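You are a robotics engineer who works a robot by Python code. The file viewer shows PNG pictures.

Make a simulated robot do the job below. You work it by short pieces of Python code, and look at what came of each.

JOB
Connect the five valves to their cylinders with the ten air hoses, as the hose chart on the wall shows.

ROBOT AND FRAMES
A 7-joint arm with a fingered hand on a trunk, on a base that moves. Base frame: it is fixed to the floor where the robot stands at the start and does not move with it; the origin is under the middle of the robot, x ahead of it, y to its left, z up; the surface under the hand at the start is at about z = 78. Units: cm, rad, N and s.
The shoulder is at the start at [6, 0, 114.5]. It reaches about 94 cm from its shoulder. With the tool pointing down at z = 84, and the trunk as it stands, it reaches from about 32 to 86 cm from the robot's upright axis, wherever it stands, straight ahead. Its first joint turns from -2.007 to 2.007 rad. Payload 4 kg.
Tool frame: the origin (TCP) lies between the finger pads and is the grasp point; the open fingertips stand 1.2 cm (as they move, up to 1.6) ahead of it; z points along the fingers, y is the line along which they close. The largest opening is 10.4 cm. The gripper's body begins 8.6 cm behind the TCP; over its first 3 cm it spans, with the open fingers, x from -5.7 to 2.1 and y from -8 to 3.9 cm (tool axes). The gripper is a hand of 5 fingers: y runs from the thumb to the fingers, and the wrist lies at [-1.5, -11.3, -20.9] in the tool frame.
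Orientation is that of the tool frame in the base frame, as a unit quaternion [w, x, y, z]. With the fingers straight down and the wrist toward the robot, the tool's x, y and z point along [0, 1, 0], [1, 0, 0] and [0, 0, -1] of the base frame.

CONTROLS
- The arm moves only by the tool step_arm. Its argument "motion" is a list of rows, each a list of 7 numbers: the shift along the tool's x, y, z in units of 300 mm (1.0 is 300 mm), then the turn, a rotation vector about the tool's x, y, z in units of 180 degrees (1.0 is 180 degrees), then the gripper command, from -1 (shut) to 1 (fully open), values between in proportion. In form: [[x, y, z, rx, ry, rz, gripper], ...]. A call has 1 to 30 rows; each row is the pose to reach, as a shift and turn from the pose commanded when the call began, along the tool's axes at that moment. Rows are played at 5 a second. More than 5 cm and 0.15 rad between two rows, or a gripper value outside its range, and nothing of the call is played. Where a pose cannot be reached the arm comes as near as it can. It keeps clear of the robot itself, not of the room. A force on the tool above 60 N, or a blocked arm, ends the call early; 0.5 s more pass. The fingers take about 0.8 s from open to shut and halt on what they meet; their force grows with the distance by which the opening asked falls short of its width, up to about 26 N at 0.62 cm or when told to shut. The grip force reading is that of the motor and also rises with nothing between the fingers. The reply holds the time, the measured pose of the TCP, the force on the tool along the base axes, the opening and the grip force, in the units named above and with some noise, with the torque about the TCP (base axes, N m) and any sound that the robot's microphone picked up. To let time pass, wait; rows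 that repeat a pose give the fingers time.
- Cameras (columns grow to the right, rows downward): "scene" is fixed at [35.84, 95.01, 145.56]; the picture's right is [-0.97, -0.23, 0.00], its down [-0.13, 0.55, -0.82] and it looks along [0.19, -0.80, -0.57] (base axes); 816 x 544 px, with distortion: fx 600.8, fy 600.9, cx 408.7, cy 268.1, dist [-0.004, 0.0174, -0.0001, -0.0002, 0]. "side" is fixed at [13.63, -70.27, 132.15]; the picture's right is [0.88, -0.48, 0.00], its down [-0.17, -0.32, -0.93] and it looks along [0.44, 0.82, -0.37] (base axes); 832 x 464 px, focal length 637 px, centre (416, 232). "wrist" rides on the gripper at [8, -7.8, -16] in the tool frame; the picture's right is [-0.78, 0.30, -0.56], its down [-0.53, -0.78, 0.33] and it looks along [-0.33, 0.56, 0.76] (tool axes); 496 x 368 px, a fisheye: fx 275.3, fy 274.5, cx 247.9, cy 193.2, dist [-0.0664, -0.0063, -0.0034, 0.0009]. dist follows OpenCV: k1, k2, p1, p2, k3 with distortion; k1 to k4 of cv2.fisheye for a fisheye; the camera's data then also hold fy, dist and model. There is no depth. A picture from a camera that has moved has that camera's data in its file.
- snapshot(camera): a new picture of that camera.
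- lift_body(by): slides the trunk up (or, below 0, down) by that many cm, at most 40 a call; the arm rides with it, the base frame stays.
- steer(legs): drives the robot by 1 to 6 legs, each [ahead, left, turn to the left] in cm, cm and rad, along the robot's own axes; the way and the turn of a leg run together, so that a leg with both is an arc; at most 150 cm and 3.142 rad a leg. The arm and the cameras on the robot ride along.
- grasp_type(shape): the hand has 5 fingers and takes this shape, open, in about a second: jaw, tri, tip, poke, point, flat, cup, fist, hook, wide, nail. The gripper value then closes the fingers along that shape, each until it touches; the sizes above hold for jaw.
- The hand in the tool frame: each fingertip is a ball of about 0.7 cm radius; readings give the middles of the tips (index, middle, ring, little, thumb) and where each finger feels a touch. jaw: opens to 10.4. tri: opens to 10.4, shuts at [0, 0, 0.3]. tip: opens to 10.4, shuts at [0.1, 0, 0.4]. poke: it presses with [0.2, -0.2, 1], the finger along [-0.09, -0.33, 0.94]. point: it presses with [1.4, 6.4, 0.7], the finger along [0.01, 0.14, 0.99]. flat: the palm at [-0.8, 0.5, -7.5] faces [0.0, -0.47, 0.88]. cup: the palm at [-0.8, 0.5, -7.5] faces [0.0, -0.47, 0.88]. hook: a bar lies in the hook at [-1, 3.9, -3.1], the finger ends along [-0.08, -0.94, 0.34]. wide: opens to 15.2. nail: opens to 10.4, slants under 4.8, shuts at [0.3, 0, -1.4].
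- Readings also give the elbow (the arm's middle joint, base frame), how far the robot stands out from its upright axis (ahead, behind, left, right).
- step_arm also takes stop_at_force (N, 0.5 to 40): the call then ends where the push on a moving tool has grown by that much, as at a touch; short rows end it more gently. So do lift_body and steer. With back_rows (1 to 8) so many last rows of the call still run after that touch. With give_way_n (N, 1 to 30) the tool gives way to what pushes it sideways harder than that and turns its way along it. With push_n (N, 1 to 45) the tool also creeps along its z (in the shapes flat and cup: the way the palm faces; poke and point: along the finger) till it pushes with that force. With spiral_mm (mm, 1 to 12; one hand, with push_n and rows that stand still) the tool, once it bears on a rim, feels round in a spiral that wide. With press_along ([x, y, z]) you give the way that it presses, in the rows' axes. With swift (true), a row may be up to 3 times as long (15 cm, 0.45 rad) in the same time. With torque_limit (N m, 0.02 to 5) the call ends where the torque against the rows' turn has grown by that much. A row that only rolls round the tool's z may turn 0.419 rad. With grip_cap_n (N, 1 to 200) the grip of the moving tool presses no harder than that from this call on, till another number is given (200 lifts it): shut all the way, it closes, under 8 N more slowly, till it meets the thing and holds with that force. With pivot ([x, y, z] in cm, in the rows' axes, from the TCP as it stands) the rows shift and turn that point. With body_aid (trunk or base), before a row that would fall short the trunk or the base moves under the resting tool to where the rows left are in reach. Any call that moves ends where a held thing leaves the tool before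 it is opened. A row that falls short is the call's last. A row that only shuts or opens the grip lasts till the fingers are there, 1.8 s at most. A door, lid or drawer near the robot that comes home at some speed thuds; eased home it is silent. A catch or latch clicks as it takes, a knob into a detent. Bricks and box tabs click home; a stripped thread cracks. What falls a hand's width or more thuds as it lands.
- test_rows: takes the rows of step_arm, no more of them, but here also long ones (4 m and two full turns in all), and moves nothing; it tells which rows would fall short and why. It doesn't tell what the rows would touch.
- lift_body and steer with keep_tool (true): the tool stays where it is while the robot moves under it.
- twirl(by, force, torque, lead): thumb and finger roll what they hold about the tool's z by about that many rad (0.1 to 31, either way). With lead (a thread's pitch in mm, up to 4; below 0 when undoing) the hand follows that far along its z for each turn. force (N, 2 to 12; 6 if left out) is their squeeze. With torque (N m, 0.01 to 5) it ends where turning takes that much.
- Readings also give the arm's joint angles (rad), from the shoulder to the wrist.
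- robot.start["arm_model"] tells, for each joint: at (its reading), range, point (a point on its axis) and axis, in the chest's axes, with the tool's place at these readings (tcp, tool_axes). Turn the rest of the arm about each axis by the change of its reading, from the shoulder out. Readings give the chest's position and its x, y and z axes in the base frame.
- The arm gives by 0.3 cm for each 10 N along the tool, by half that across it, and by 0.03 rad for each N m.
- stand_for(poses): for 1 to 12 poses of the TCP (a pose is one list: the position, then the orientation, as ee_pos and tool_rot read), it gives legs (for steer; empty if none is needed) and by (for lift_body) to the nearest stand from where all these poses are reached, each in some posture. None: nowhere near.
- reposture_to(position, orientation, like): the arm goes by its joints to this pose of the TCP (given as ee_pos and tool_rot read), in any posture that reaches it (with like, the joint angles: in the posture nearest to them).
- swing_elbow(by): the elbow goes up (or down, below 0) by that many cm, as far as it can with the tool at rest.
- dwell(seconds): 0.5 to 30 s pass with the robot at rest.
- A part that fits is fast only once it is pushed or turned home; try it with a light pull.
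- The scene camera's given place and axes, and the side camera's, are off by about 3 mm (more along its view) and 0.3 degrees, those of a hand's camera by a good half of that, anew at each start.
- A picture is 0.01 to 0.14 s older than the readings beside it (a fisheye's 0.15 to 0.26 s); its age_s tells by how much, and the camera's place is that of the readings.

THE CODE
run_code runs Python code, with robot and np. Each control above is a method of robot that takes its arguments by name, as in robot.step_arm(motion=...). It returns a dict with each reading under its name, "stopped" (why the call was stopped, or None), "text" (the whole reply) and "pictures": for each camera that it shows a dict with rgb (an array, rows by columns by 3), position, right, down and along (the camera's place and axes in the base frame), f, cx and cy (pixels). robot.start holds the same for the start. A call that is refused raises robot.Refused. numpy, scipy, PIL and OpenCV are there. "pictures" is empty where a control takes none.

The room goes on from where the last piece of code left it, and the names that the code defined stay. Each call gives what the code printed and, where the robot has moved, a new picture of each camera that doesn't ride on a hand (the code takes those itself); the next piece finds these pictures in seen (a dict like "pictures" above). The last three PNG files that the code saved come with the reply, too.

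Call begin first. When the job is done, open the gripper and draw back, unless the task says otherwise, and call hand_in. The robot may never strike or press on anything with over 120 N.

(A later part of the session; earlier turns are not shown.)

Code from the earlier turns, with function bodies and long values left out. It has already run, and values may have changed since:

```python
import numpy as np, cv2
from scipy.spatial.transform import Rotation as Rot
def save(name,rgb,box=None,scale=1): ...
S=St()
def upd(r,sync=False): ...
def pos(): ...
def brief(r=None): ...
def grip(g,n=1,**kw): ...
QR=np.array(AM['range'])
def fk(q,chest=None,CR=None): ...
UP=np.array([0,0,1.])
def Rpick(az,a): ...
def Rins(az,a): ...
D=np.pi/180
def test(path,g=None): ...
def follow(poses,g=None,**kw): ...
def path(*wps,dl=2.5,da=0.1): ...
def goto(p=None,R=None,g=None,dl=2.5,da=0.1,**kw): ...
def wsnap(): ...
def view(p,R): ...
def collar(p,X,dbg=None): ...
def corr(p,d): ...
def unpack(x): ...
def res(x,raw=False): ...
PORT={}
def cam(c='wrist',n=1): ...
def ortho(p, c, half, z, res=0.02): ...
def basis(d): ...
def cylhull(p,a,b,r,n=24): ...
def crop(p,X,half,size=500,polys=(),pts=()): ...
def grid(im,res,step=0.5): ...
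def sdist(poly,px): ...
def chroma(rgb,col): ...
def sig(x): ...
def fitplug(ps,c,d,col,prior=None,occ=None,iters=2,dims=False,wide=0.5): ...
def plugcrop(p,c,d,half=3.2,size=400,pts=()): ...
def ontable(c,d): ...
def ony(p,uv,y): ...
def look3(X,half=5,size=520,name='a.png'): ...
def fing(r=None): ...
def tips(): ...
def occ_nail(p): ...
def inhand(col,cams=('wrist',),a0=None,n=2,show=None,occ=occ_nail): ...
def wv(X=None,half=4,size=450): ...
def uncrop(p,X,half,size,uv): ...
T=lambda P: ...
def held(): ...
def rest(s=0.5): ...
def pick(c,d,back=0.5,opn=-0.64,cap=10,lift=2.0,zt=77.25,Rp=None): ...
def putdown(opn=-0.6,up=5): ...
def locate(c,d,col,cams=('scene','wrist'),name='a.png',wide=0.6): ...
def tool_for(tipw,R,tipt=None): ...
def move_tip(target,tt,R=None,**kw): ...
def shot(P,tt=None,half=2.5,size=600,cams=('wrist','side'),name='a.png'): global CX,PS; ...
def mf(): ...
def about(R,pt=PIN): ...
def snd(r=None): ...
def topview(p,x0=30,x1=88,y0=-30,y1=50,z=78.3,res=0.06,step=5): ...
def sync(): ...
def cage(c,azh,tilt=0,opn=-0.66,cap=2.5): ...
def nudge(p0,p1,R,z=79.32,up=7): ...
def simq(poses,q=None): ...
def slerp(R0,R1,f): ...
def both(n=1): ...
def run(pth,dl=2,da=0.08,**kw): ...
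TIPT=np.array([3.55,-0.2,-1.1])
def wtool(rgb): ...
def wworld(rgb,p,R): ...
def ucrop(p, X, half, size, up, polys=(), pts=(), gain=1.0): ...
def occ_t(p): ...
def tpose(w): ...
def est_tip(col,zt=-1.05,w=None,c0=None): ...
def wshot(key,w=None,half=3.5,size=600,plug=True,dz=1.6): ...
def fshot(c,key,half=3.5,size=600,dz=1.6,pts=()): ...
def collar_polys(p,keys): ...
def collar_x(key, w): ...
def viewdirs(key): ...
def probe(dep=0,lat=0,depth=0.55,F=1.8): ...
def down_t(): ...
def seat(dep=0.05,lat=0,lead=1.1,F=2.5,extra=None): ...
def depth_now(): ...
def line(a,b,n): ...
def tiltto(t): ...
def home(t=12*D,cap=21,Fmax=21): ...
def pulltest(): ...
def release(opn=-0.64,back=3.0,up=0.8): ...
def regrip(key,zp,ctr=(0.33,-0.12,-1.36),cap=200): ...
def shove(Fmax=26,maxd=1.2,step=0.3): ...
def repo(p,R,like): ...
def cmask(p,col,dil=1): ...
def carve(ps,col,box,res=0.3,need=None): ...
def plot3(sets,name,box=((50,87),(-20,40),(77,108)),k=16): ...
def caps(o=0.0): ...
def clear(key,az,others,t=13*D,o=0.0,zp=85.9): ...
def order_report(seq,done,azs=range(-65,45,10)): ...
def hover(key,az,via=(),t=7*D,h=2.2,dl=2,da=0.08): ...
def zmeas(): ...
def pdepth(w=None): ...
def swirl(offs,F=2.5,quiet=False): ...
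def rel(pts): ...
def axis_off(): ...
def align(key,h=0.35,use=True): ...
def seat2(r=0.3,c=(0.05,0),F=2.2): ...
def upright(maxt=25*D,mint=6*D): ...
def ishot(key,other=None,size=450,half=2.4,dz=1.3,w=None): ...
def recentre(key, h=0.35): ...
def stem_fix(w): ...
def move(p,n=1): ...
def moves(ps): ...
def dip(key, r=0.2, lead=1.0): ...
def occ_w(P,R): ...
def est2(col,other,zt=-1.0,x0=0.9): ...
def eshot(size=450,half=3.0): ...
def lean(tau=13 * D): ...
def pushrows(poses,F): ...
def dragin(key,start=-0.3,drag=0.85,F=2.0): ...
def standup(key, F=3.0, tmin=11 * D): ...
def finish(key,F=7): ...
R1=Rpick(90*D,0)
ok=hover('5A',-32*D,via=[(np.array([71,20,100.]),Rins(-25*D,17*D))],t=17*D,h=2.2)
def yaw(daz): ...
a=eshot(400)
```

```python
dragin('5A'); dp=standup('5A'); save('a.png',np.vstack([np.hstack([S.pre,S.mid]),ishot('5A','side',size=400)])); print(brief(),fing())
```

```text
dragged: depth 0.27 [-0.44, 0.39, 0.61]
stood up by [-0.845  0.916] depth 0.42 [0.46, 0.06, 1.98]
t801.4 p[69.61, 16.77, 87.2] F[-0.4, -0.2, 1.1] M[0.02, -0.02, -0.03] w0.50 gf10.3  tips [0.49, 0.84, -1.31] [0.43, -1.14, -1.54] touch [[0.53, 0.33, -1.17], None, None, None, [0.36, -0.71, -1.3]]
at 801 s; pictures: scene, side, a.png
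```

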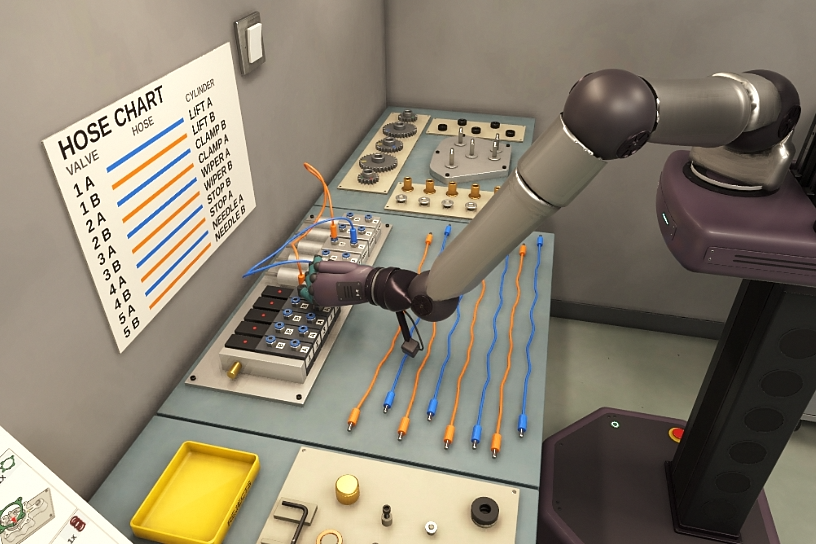

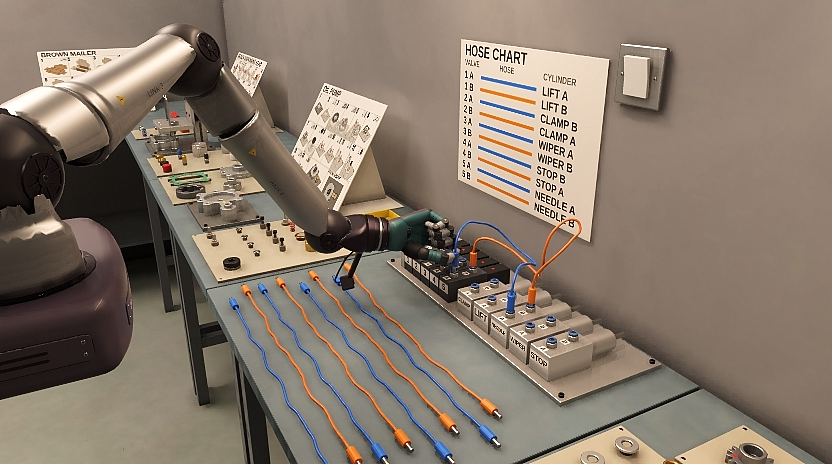

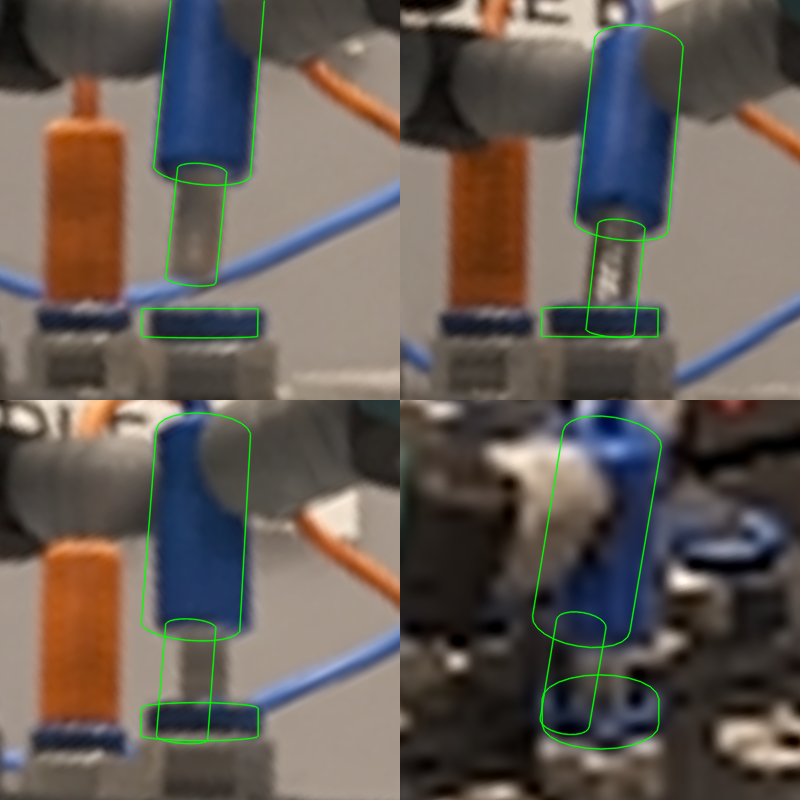

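```python
def deepen(F=4.5,n=4):
    for i in range(n):
        move(S.p+[0,0,-0.12]); rest()
        if mf()[2]>F: break
    print('deepened',mf(),'z %.2f'%pos()[2],'w',S.r['width'])
def press(key,zp=86.55,opn=-0.68):
    deepen(); move(S.p+[0,0,0.1]); grip(opn,3); rest(); sync()
    regrip(key,zp,ctr=(0.33,-0.12,-1.45)); S.rg=wshot(key,plug=False,half=3,size=400)
    if not held(): return False
    sn=shove(Fmax=24,maxd=1.35,step=0.3); print('snap',sn,brief(),fing()); return sn
sn=press('5A')
if sn: finish('5A')
save('a.png',np.hstack([S.rg,wshot('5A',plug=False,half=3,size=400),fshot('side','5A',3,400)]))
```

```text
deepened [-0.24, -0.15, 4.65] z 86.99 w 0.55
regrip by [ 0.009 -0.305 -0.181]
t811.8 p[69.68, 16.61, 86.57] F[0.4, 0.8, -0.1] M[0.03, -0.04, 0.01] w0.63 gf8.2  [0.53, 0.18, 0.31] tips [0.4, 0.89, -1.46] [0.35, -1.22, -1.58] touch [[0.31, 0.51, -1.25], None, None, None, [0.08, -0.73, -1.4]]
t812.6 p[69.69, 16.59, 86.57] F[0.0, 0.7, -0.2] M[-0.01, 0.03, -0.02] w0.49 gf25.8  [0.47, 0.6, 0.71] tips [0.39, 0.8, -1.38] [0.31, -1.01, -1.63] touch [[0.3, 0.5, -1.36], None, None, None, [0.27, -0.72, -1.38]]
 push 0.00 [0.34, 0.54, 5.18] [] w 0.5
 push 0.22 [-0.15, 1.09, 9.75] [] w 0.5
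 push 0.22 [-0.97, 0.21, 13.18] [] w 0.5
 push 0.41 [-0.54, 0.44, 16.1] [] w 0.5
 push 0.81 [-1.52, -0.31, 15.91] ['heard: snap'] w 0.51
snap True t818.0 p[69.59, 16.52, 85.76] F[-2.5, 0.8, 15.7] M[0.18, 0.1, 0.03] w0.51 gf25.8  tips [0.33, 0.85, -1.39] [0.25, -1.14, -1.58] touch [[0.29, 0.46, -1.36], None, None, None, [0.24, -0.67, -1.4]]
pull [-2.63, 0.13, -3.52] z 86.23
flush [-3.87, 0.42, 9.16] z 85.99 pull ok True
at 833 s; pictures: scene, side, a.png
```

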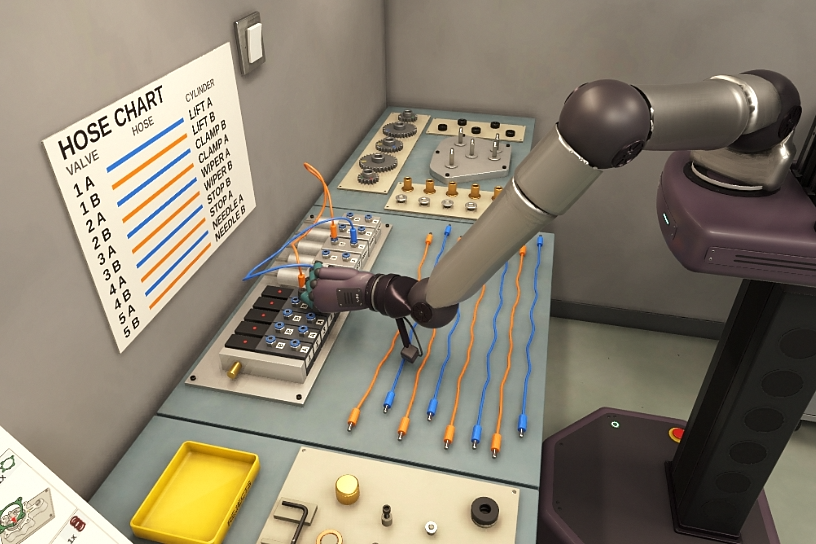

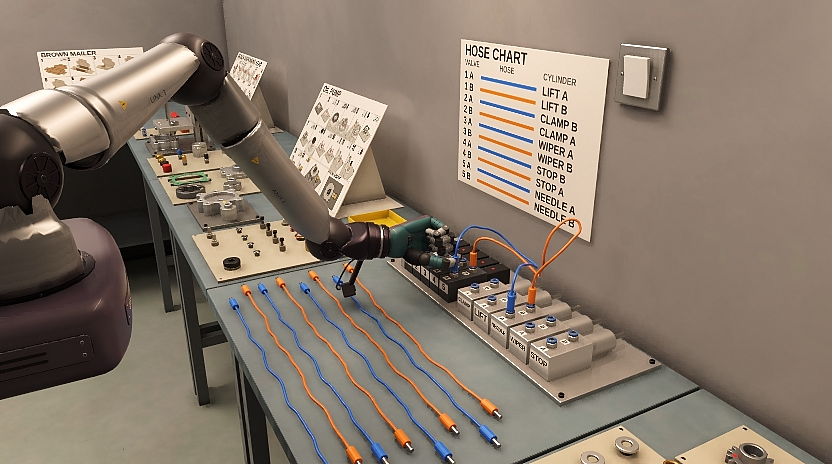

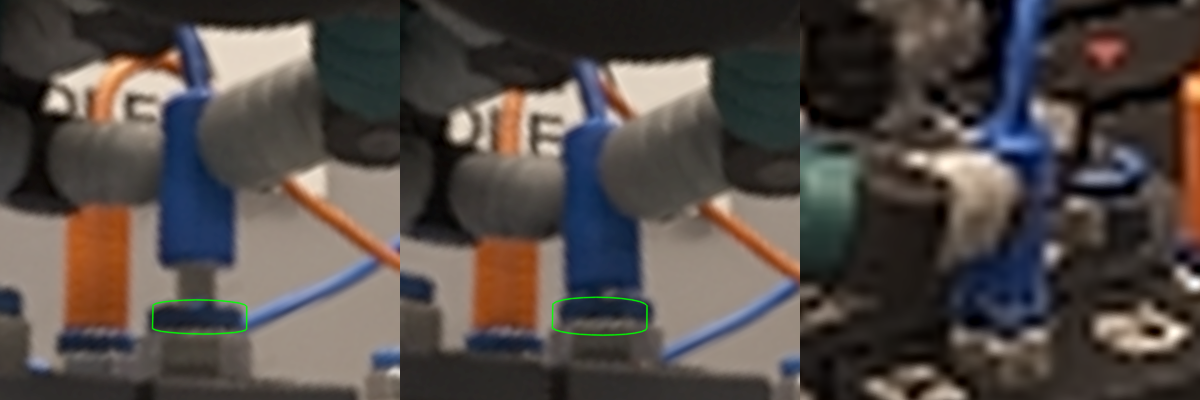

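```python
def flush(F=7):
    for i in range(8):
        move(S.p+[0,0,-0.2]); rest()
        if mf()[2]>F: break
    print('flush',mf(),'z %.2f'%pos()[2])
def finish(key,F=7):
    ok=pulltest(); flush(F); print('pull ok',ok); return ok
def letgo(opn=-0.66,back=3.0,up=0.9):
    grip(opn,3); rest(); sync(); z=S.R[:,2].copy(); z[2]=0; z/=np.linalg.norm(z)
    goto(S.p+[0,0,0.3]); goto(S.p-back*z+[0,0,up],dl=0.7,stop_at_force=6); print('released',brief()); return z
flush(); z=letgo(); a=np.hstack([wshot('5A',plug=False,half=3,size=400),fshot('side','5A',3,400)])
goto(S.p-4*z+[0,0,4]); run([(np.array([58,28,102.]),Rins(0,25*D)),(np.array([56.6,37.5,98.]),Rins(70*D,70*D)),(np.array([56.4,37.8,87.]),R1)]); rest()
save('b.png',a)
c,d=locate(np.array([56.6,38.6,78.5]),np.array([0,1.,0]),'o')
```

```text
flush [-4.12, 0.13, 9.8] z 86.00
!! follow ended: ep 0.82 er 0.002 t838.0 p[69.51, 16.54, 85.48] F[-0.2, 0.1, -0.2] M[-0.01, -0.02, 0.01] w1.87 gf0.0 
released t839.7 p[67.77, 18.89, 86.25] F[0.3, 0.2, 0.2] M[-0.02, 0.01, -0.01] w1.87 gf0.0 
plug [57.116 38.667 78.529] [-0.005  1.    -0.008] az 90 q 0.11
at 856 s; pictures: scene, side, b.png, a.png
```

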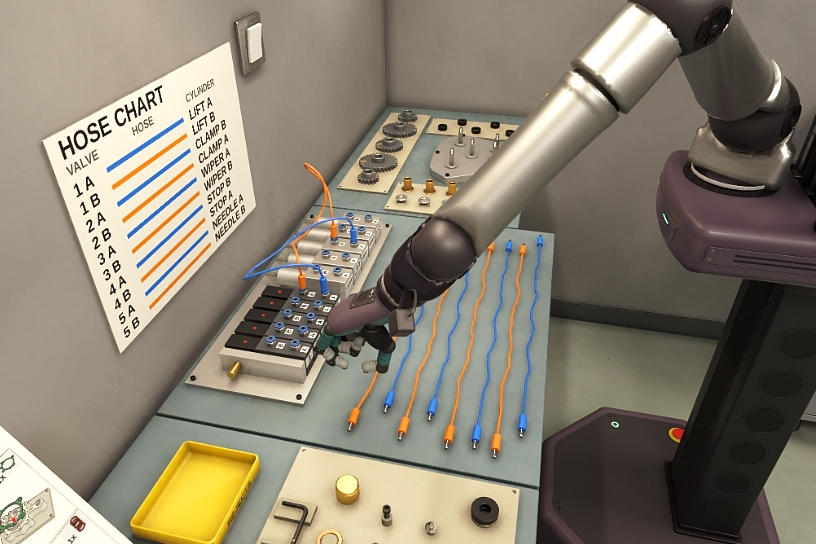

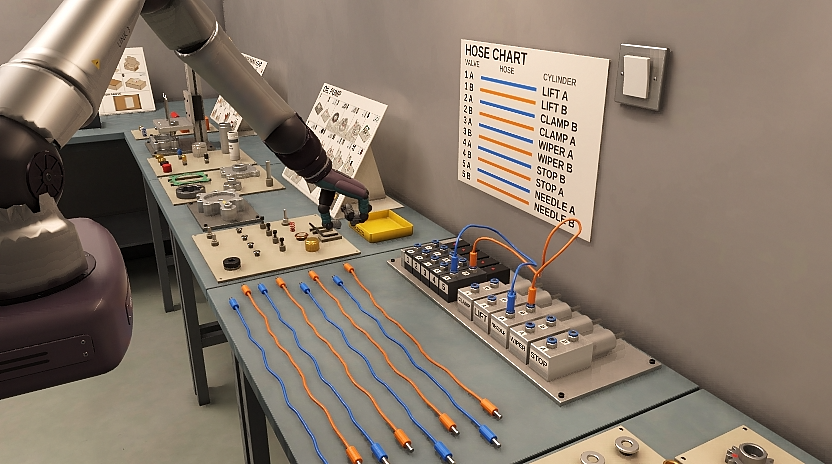

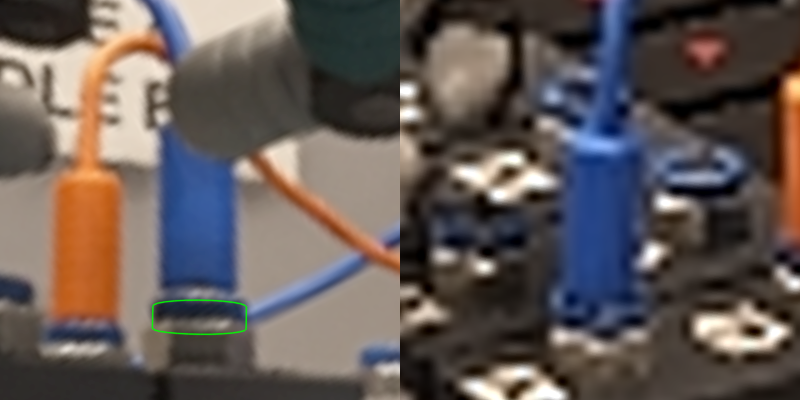

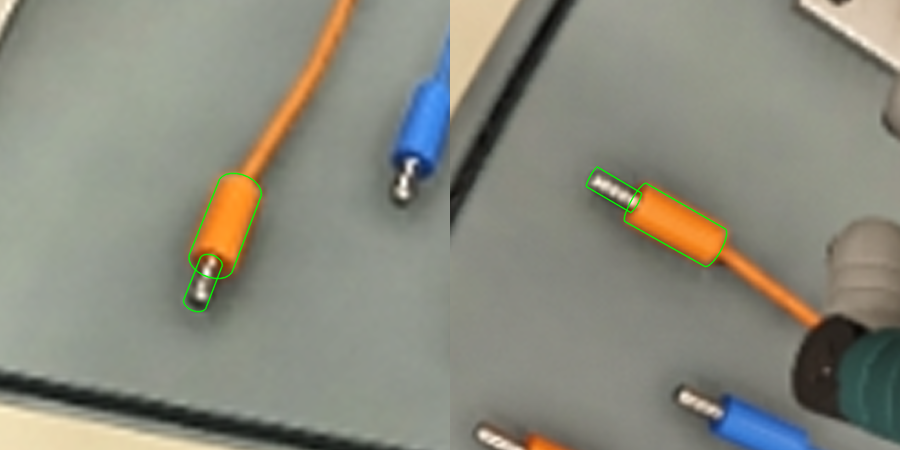

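```python
ok=pick(c,d,back=0.55,opn=-0.66); print(ok)
Rt=Rins(-63*D,15*D); pt=tool_for(PORT['4B']+[0,0,2.5],Rt)
via=[(np.array([57,34,86.]),R1),(np.array([59,28,94.]),Rins(70*D,55*D)),(np.array([63,25,96.]),Rins(20*D,25*D)),(np.array([69,25,95.]),Rins(-40*D,17*D))]
print(test(via+[(pt+[-1,2,3],Rt),(pt,Rt),(pt-[0,0,4],Rt)])['text'][:300])
if ok: run(via); rest(); print(brief(),fing(),S.r['joint angles'])
```

```text
!! follow ended: ep 0.40 er 0.005 t861.3 p[57.11, 37.69, 77.28] F[0.1, -0.1, 0.0] M[0.01, 0.01, 0.02] w1.87 gf0.0 STOP stopped in row 8: the force on the tool changed by as much as was asked; the commanded pose now lies on the row's line, as far along as the tool got
down t861.3 p[57.11, 37.69, 77.28] F[0.1, -0.1, 0.0] M[0.01, 0.01, 0.02] w1.87 gf0.0 STOP stopped in row 8: the force on the tool changed by as much as was asked; the commanded pose now lies on the row's line, as far along as the tool got tips [0.29, 1.55, -1.45] [0.25, -1.71, -1.58] touch [[0.72, 1.29, -0.66], None, None, None, None]
shut t863.0 p[57.2, 37.64, 77.34] F[0.2, -0.1, -0.3] M[0.0, -0.02, 0.01] w0.77 gf4.9  tips [0.28, 0.95, -1.38] [0.18, -1.32, -1.56] touch [[0.36, 0.62, -1.32], None, None, None, [0.29, -0.7, -1.53]]
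up t865.1 p[56.98, 37.67, 79.15] F[0.5, -0.4, -0.2] M[0.02, 0.01, 0.02] w0.61 gf10.1  tips [0.35, 0.96, -1.45] [0.3, -1.23, -1.5] touch [[0.26, 0.49, -1.31], None, None, None, [0.3, -0.69, -1.33]]
True
every row is in reach
fingertips at the last pose, as now bent (base frame): [[73.9, 20.9, 85.7], [71.0, 23.8, 88.0], [70.8, 24.0, 89.7], [70.6, 24.1, 91.0], [72.0, 20.0, 85.7]]
t881.0 p[68.9, 24.96, 94.91] F[0.0, -0.3, 1.0] M[0.0, 0.0, 0.06] w0.60 gf9.9  tips [0.35, 0.92, -1.36] [0.39, -1.15, -1.44] touch [[0.29, 0.4, -1.1], None, None, None, [0.36, -0.69, -1.38]] [-1.243, 1.398, -0.991, 1.501, 0.998, -0.333, -1.103]
at 881 s; pictures: scene, side
```

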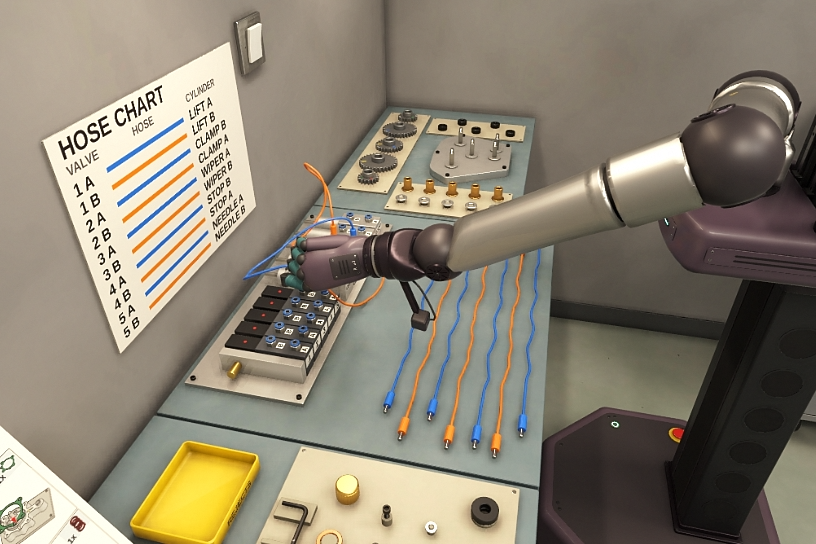

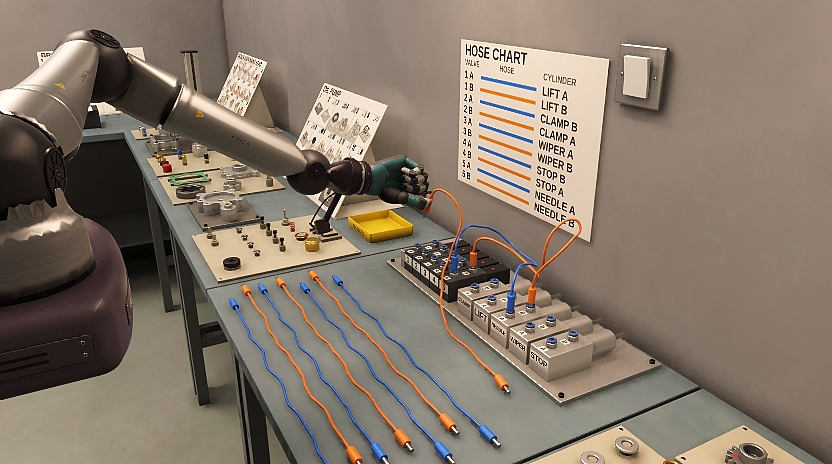

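```python
Ra=Rins(-45*D,17*D)
ok=run([(np.array([61,24,99.]),Ra),(np.array([61,11,101.]),Ra),(np.array([69,12,102.]),Ra),(np.array([73.5,19,100.]),Rins(-55*D,16*D))]); rest(); print(ok,brief(),fing(),S.r['joint angles'])
```

```text
True t888.8 p[73.44, 18.78, 99.79] F[0.6, -0.1, -0.3] M[0.03, -0.01, 0.0] w0.59 gf9.8  tips [0.35, 0.92, -1.36] [0.35, -1.16, -1.55] touch [[0.31, 0.34, -1.04], None, None, None, [0.37, -0.77, -1.21]] [-1.213, 1.808, -1.646, 1.33, 1.175, 0.298, -0.737]
at 889 s; pictures: scene, side
```

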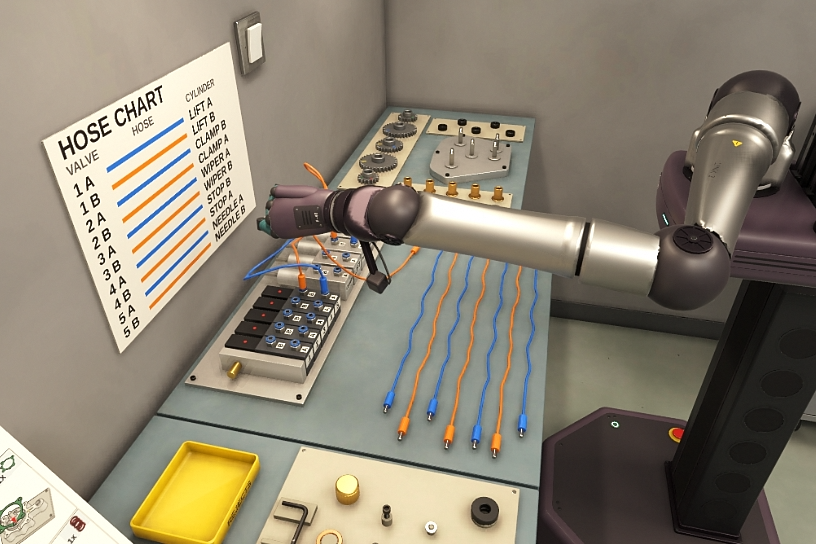

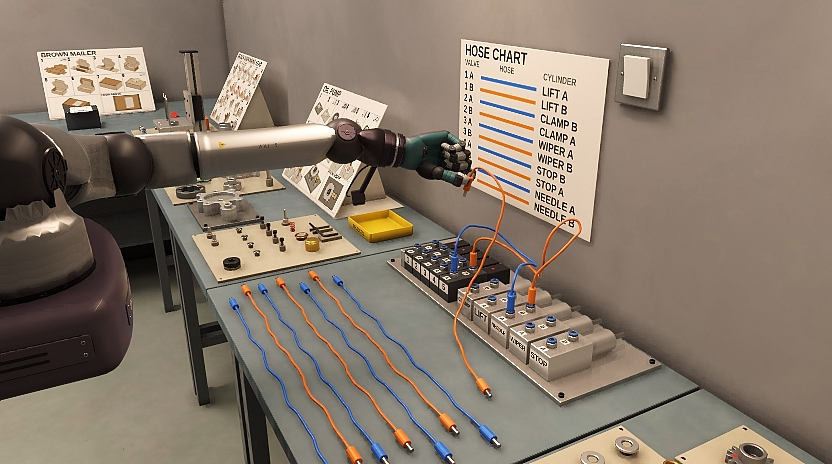

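```python
print(S.r['elbow']); upd(robot.swing_elbow(by=15)); print(S.r['elbow'],S.r['joint angles']); sync()
ok=hover('4B',-63*D,via=[(np.array([73.5,22.5,97.]),Rins(-63*D,15*D))],t=15*D,h=2.0); print(S.r['elbow'])
est2('o','side',[-1.0,-0.3],1.0); save('a.png',eshot(450))
```

```text
[18.0, 32.01, 107.09]
[19.41, 32.38, 116.25] [-1.185, 1.581, -1.302, 1.318, -0.278, 0.161, 0.429]
hover t899.0 p[73.86, 19.48, 89.19] F[-0.1, 0.7, -0.5] M[0.01, -0.01, 0.0] w0.58 gf9.8  tips [0.35, 0.92, -1.36] [0.35, -1.16, -1.55] touch [[0.27, 0.37, -1.0], None, None, None, [0.29, -0.67, -1.2]] [-1.086, 1.796, -1.274, 0.998, -0.234, 0.496, 0.572]
[21.79, 30.06, 109.08]
est2 tip_t [ 3.651 -0.013 -0.842] d_t [0.997 0.069 0.043] a 2 q 0.18
stem fix 0.04 (score 144) tip_t [ 3.653 -0.057 -0.818]
at 899 s; pictures: scene, side, a.png
```

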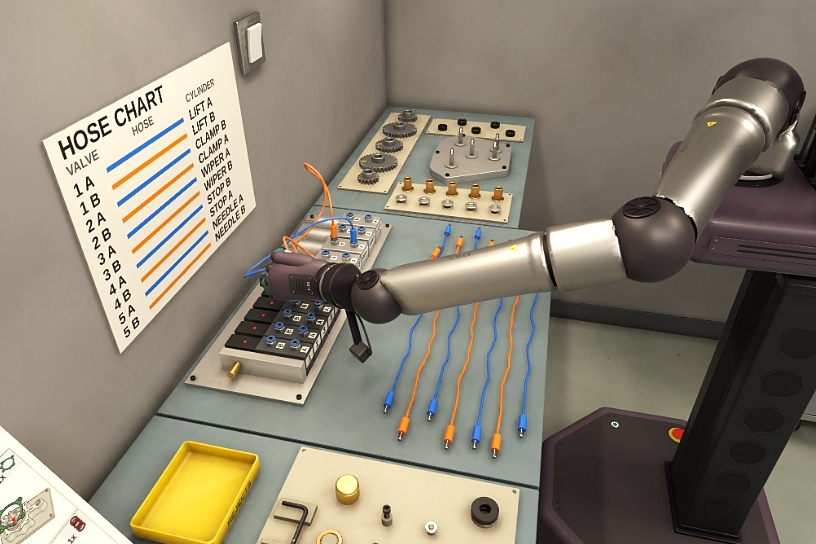

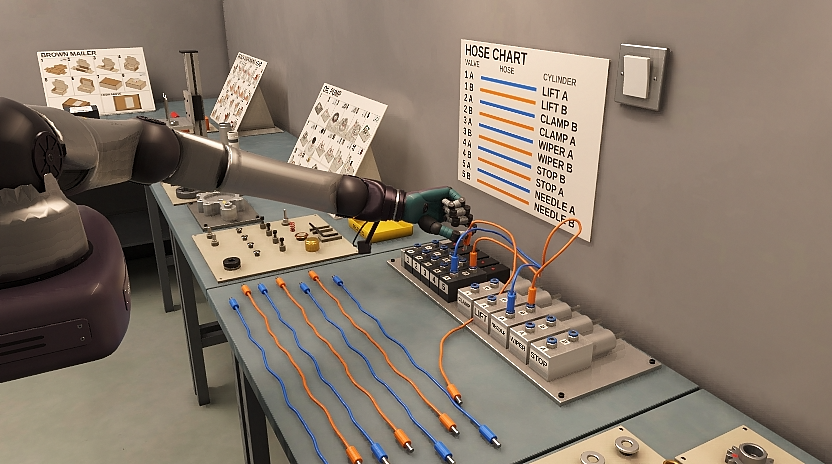

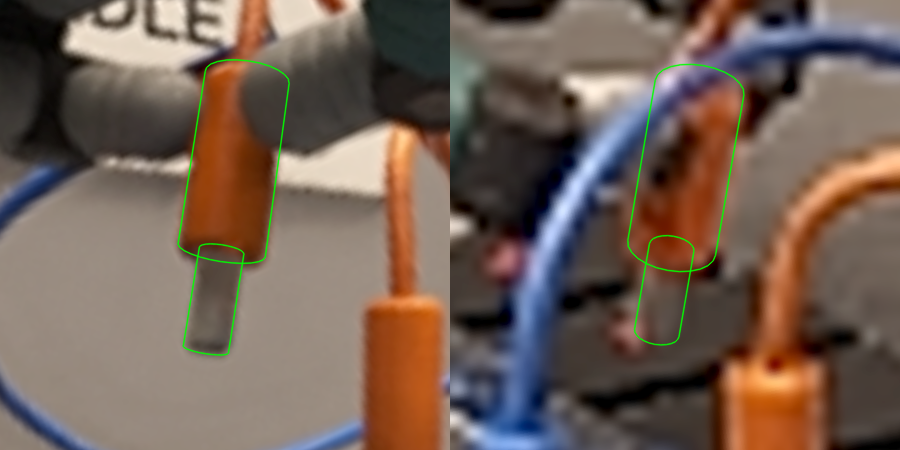

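```python
lean(13*D); est2('o','side',[S.tt[2]],S.ih[0][0]); dragin('4B',start=-0.28,drag=0.75); dp=standup('4B',tmin=11*D); save('a.png',np.vstack([np.hstack([S.pre,S.mid]),ishot('4B','side',size=400)])); print(brief(),fing())
```

```text
t 16.1 lean [-0.107  0.201 -0.974] camera low at home 81.1
est2 tip_t [ 3.659 -0.113 -0.938] d_t [ 1.     0.029 -0.003] a -0 q 0.17
stem fix 0.01 (score 144) tip_t [ 3.66  -0.124 -0.932]
dragged: depth 0.30 [0.12, 1.11, 2.54]
stopped in row 14: the arm was blocked (upper arm on the robot's body); the commanded pose is now the measured one
stood up by [-0.697  1.306] depth 0.40 [-0.51, -1.08, 0.27]
t913.9 p[73.48, 20.38, 87.15] F[0.1, -0.6, -0.3] M[-0.05, 0.04, 0.02] w0.57 gf10.0  tips [0.47, 0.75, -1.42] [0.35, -1.16, -1.55] touch [[0.18, 0.36, -1.12], None, None, None, [0.25, -0.68, -1.23]]
at 914 s; hardest press of base, trunk or arm so far: 70 N; pictures: scene, side, a.png
```

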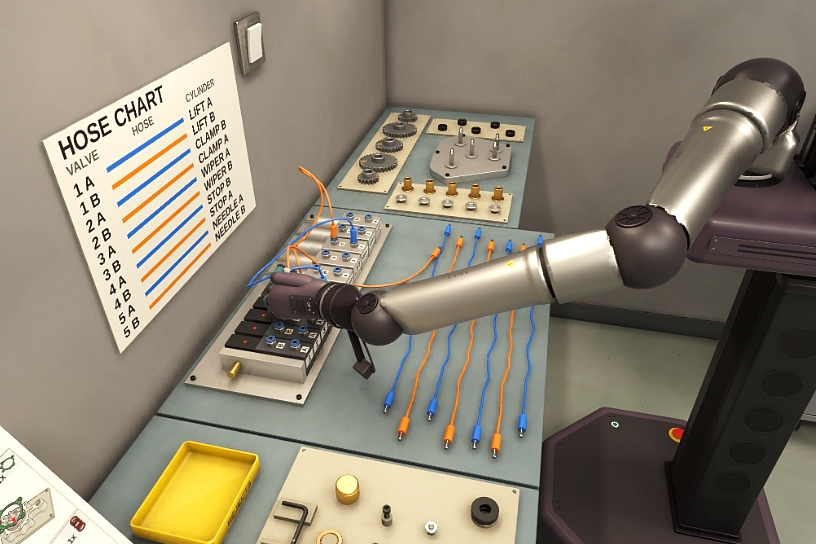

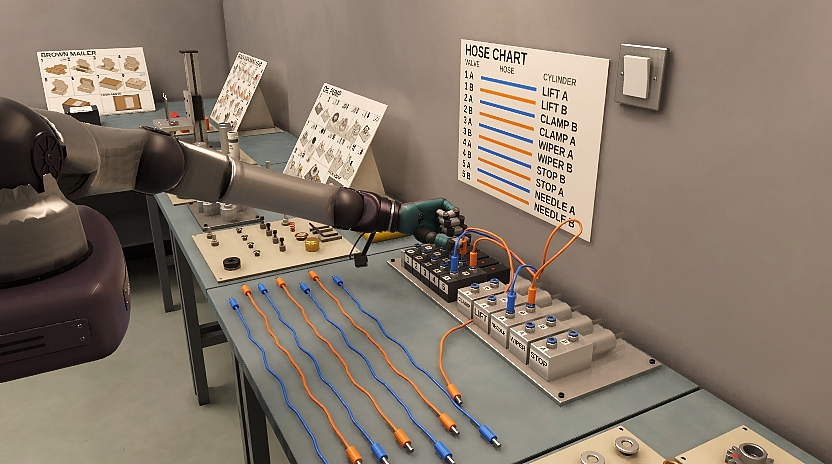

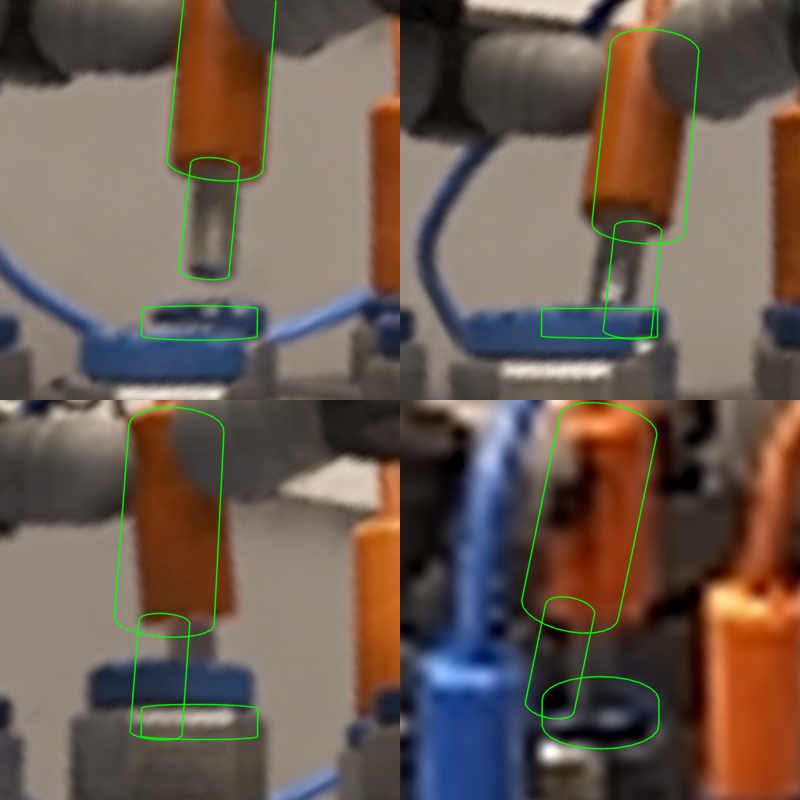

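```python
print(S.r['text']); print(QR)
for k in ('elbow','joint angles','trunk travel left (down, up)','stands out','chest position'): print(k,S.r[k])
print(fk(np.array(S.r['joint angles']))[2])
```

```text
t: 913.9
ee_pos: [73.48, 20.38, 87.15]
tool_rot: [0.531, 0.388, 0.668, -0.35]
wrist_force: [0.1, -0.6, -0.3]
mean force: [-0.51, -1.08, 0.27]
moment: [-0.05, 0.04, 0.02]
width: 0.57
gripper_force: 10.0
shape: nail
fingertips: [[0.47, 0.75, -1.42], [-0.94, -0.34, -5.93], [-2.49, -0.46, -6.59], [-3.71, -0.42, -7.11], [0.35, -1.16, -1.55]]
touch: [[0.18, 0.36, -1.12], -, -, -, [0.25, -0.68, -1.23]]
joint angles: [-1.066, 1.84, -1.26, 0.908, -0.262, 0.576, 0.538]
elbow: [22.35, 29.62, 107.54]
the upper arm leant on something, up to 50 N
trunk travel left (down, up): [-74.7, 24.3]
robot x, y, heading: [0.25, -0.22, 0.002]
stands out: [76.7, 27.6, 39.5, 27.6]
chest position: [0.19, 0.16, 116.67]
chest axes: [[1.0, 0.0, -0.0016], [0.0, 1.0, -0.0021], [0.0016, 0.0021, 1.0]]
hardest press of base, trunk or arm so far: 70 N
stops so far: 1
[[-1.955  1.955]
 [-0.314  2.705]
 [-2.566  2.566]
 [ 0.035  2.653]
 [-2.862  2.862]
 [-2.007  2.007]
 [-3.002  3.002]]
elbow [22.35, 29.62, 107.54]
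joint angles [-1.066, 1.84, -1.26, 0.908, -0.262, 0.576, 0.538]
trunk travel left (down, up) [-74.7, 24.3]
stands out [76.7, 27.6, 39.5, 27.6]
chest position [0.19, 0.16, 116.67]
[[  6.104   0.149 106.68 ]
 [  6.116   0.17  116.681]
 [ 10.997   9.02  113.864]
 [ 22.422  29.685 107.291]
 [ 32.64   30.788 102.839]
 [ 54.359  33.144  93.396]
 [ 60.551  30.146  92.081]]
at 914 s; hardest press of base, trunk or arm so far: 70 N; pictures: none, as the robot has not moved
```

```python
upd(robot.swing_elbow(by=10)); rest(); print(S.r['text']); save('a.png',ishot('4B','side',size=400))
```

```text
t: 916.1
ee_pos: [73.47, 20.37, 87.13]
tool_rot: [0.53, 0.386, 0.669, -0.349]
wrist_force: [-0.3, -0.9, -1.4]
mean force: [-0.69, -0.44, 0.03]
moment: [-0.01, 0.05, 0.0]
width: 0.49
gripper_force: 9.6
shape: nail
fingertips: [[0.47, 0.75, -1.42], [-0.83, -0.3, -5.8], [-2.49, -0.46, -6.59], [-3.71, -0.42, -7.11], [0.35, -1.16, -1.55]]
touch: [[0.22, 0.41, -1.05], -, -, -, [0.34, -0.75, -1.11]]
joint angles: [-0.871, 1.585, -0.602, 0.904, -1.241, 0.801, 0.915]
elbow: [28.61, 26.85, 116.64]
trunk travel left (down, up): [-74.7, 24.3]
robot x, y, heading: [0.25, -0.22, 0.002]
stands out: [76.7, 27.6, 39.8, 27.6]
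chest position: [0.23, 0.33, 116.97]
chest axes: [[1.0, 0.0, -0.0018], [0.0, 1.0, -0.002], [0.0018, 0.002, 1.0]]
hardest press of base, trunk or arm so far: 70 N
stops so far: 1
at 916 s; hardest press of base, trunk or arm so far: 70 N; pictures: scene, side, a.png
```

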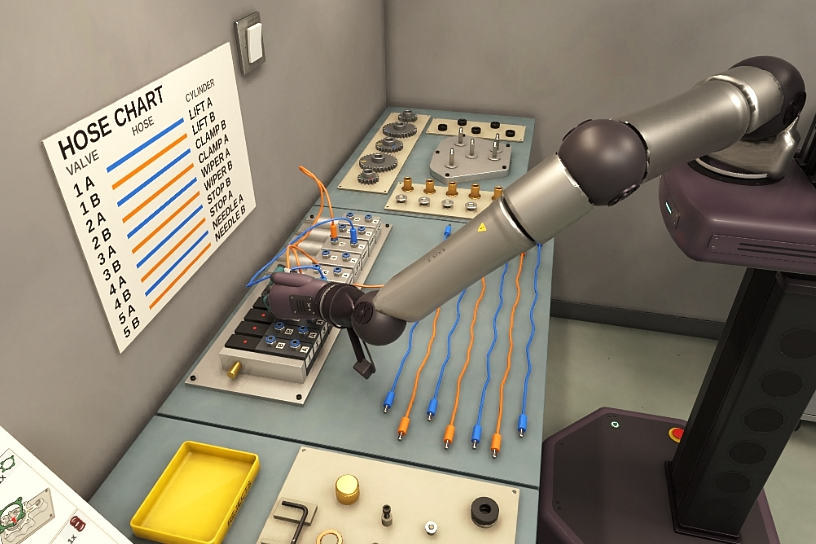

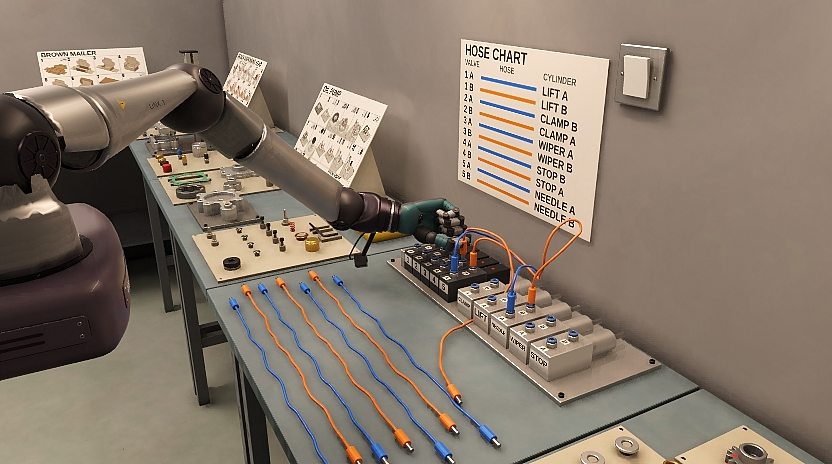

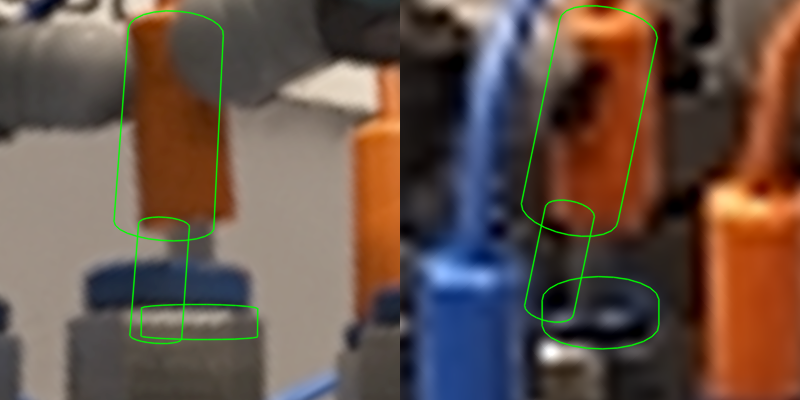

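```python
_robot=robot
class Guard:
    # keeps the upper arm off the chest: before each arm call the elbow goes up if the shoulder joint is near the chest
    def __getattr__(self,k): return getattr(_robot,k)
    def step_arm(self,**kw):
        if S.r['joint angles'][1]>1.66:
            r=_robot.swing_elbow(by=8); S.r=r; print('guard: elbow up',r['joint angles'])
            if r['joint angles'][1]>1.74: raise RuntimeError('upper arm near the chest')
        r=_robot.step_arm(**kw)
        if 'leant' in r['text'] or 'blocked' in r['text']:
            S.r=r; sync(); raise RuntimeError(r['text'])
        return r
robot=Guard()
sync(); S.key='4B'
w=cam(); p,R=tpose(w); v=PORT['4B']-(p+R@S.G); v[2]=0; print(v)
move(S.p+v*0.9+[0,0,-0.1],3); rest(); print(mf(),brief()); deepen(4.0)
save('a.png',ishot('4B','side',size=400)); print(S.r['joint angles'])
```

```text
[-0.171 -0.276  0.   ]
[0.09, 0.18, 0.87] t918.0 p[73.35, 20.27, 87.17] F[0.8, 0.3, 0.8] M[-0.01, -0.01, -0.07] w0.48 gf10.4 
deepened [0.87, 0.4, 4.12] z 87.03 w 0.52
[-0.873, 1.588, -0.606, 0.909, -1.243, 0.799, 0.927]
at 921 s; hardest press of base, trunk or arm so far: 70 N; pictures: scene, side, a.png
```

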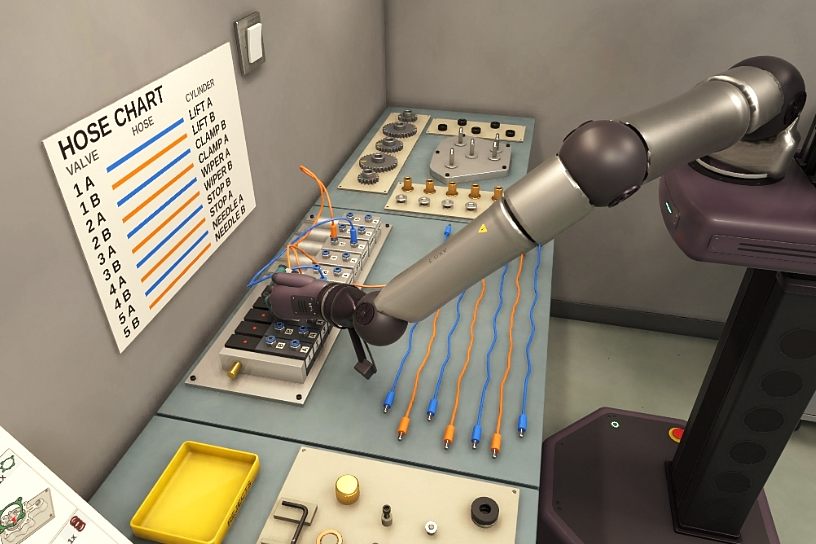

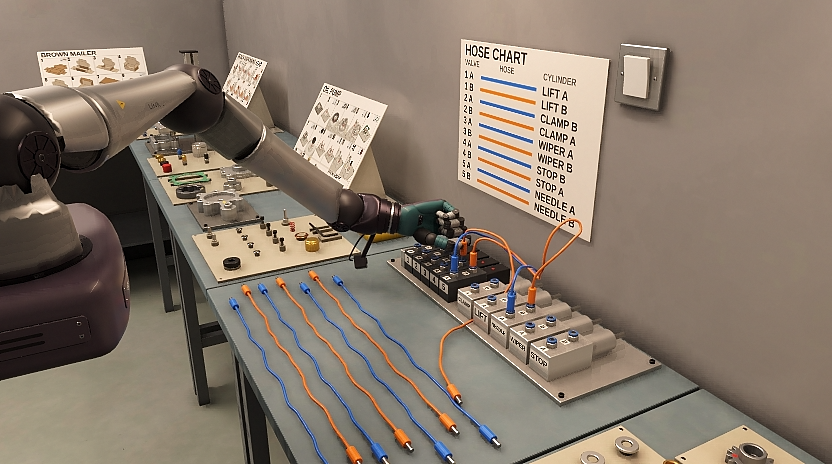

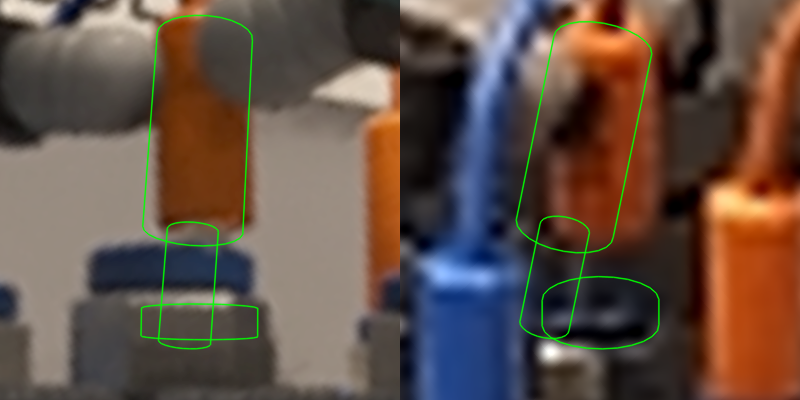

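```python
def wiggle(r=0.12,F=4.0):
    q=S.p.copy(); u=S.u; n=np.cross(UP,u)
    pushrows([(q+r*(np.cos(i*np.pi/3)*u+np.sin(i*np.pi/3)*n),S.R) for i in range(1,13)]+[(q,S.R)]*2,F); print('wiggled',mf(),'z %.2f'%pos()[2])
wiggle(); save('a.png',ishot('4B','side',size=400))
```

```text
wiggled [0.19, 0.15, 3.47] z 86.72
at 924 s; hardest press of base, trunk or arm so far: 70 N; pictures: scene, side, a.png
```

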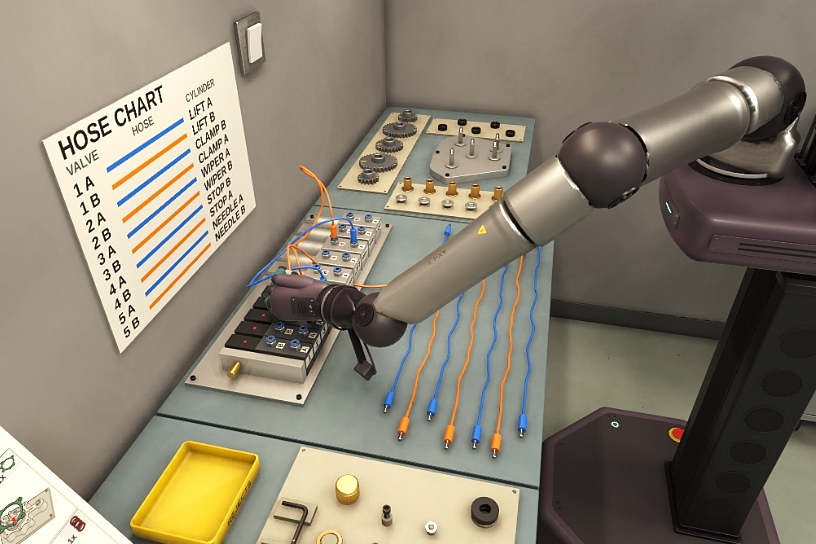

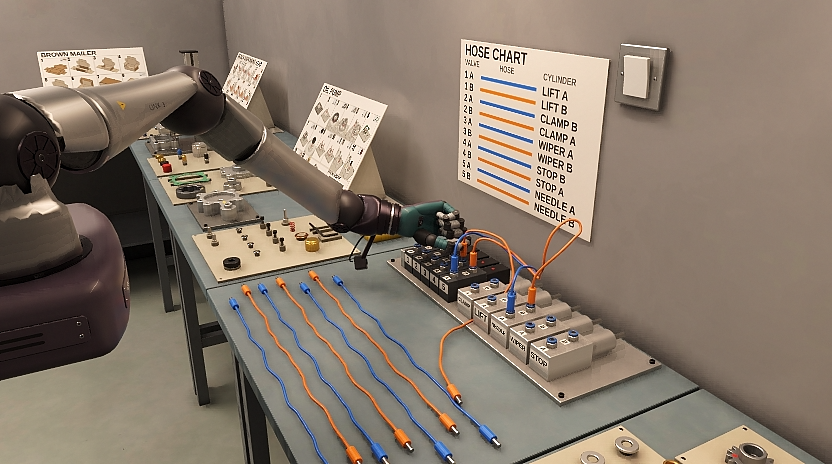

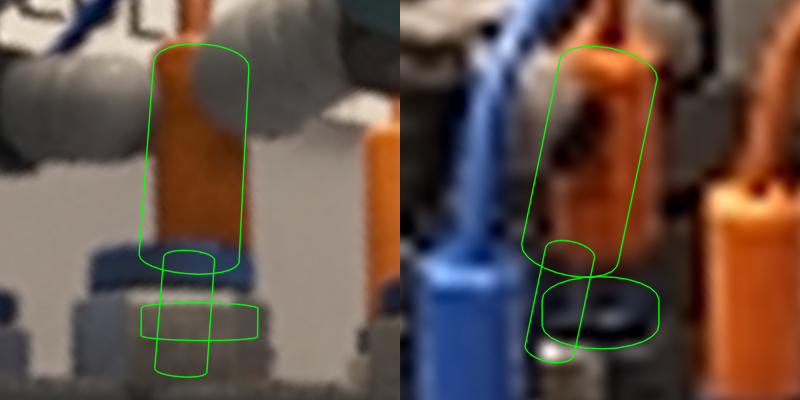

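```python
def press(key,zp=86.55,opn=-0.68):
    move(S.p+[0,0,0.1]); grip(opn,3); rest(); sync()
    regrip(key,zp,ctr=(0.33,-0.12,-1.45)); S.rg=wshot(key,plug=False,half=3,size=400)
    if not held(): return False
    sn=shove(Fmax=24,maxd=1.35,step=0.3); print('snap',sn,brief(),fing()); return sn
sn=press('4B'); ims=[S.rg,fshot('side','4B',3,400)]
if sn:
    pulltest(); ims.append(fshot('side','4B',3,400)); flush(14); ims.append(fshot('side','4B',3,400))
save('a.png',np.hstack(ims))
```

```text
regrip by [ 0.135 -0.44  -0.182]
t930.9 p[73.53, 19.62, 86.67] F[0.9, -0.5, -0.4] M[0.04, -0.02, 0.02] w0.63 gf8.1  [0.08, 0.04, 0.2] tips [0.4, 0.91, -1.43] [0.3, -1.24, -1.64] touch [[0.4, 0.47, -1.38], None, None, None, [0.24, -0.67, -1.48]]
t931.8 p[73.53, 19.59, 86.66] F[2.6, 1.0, 1.5] M[0.03, -0.05, -0.02] w0.57 gf26.4  [1.0, 0.54, 0.23] tips [0.4, 0.91, -1.43] [0.21, -1.09, -1.55] touch [[0.35, 0.55, -1.39], None, None, None, [0.24, -0.53, -1.52]]
 push 0.06 [0.29, 0.75, 4.91] [] w 0.56
 push 0.33 [-0.07, 0.02, 9.08] [] w 0.55
 push 0.28 [0.94, 0.16, 13.98] [] w 0.55
 push 0.54 [-0.68, -0.47, 17.68] [] w 0.55
 push 0.66 [-2.24, -0.49, 18.98] [] w 0.58
 push 0.84 [-0.85, -1.15, 21.36] [] w 0.55
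 push 1.18 [-2.85, -0.89, 21.63] [] w 0.54
 push 1.36 [0.29, -0.6, 21.28] [] w 0.52
snap False t940.3 p[73.57, 19.79, 85.3] F[0.1, -0.2, 21.4] M[0.3, 0.06, -0.03] w0.52 gf25.9  tips [0.41, 0.84, -1.3] [-0.24, -1.1, -1.63] touch [[0.25, 0.49, -1.48], None, None, None, [-0.24, -0.58, -1.59]]
at 940 s; hardest press of base, trunk or arm so far: 70 N; pictures: scene, side, a.png
```

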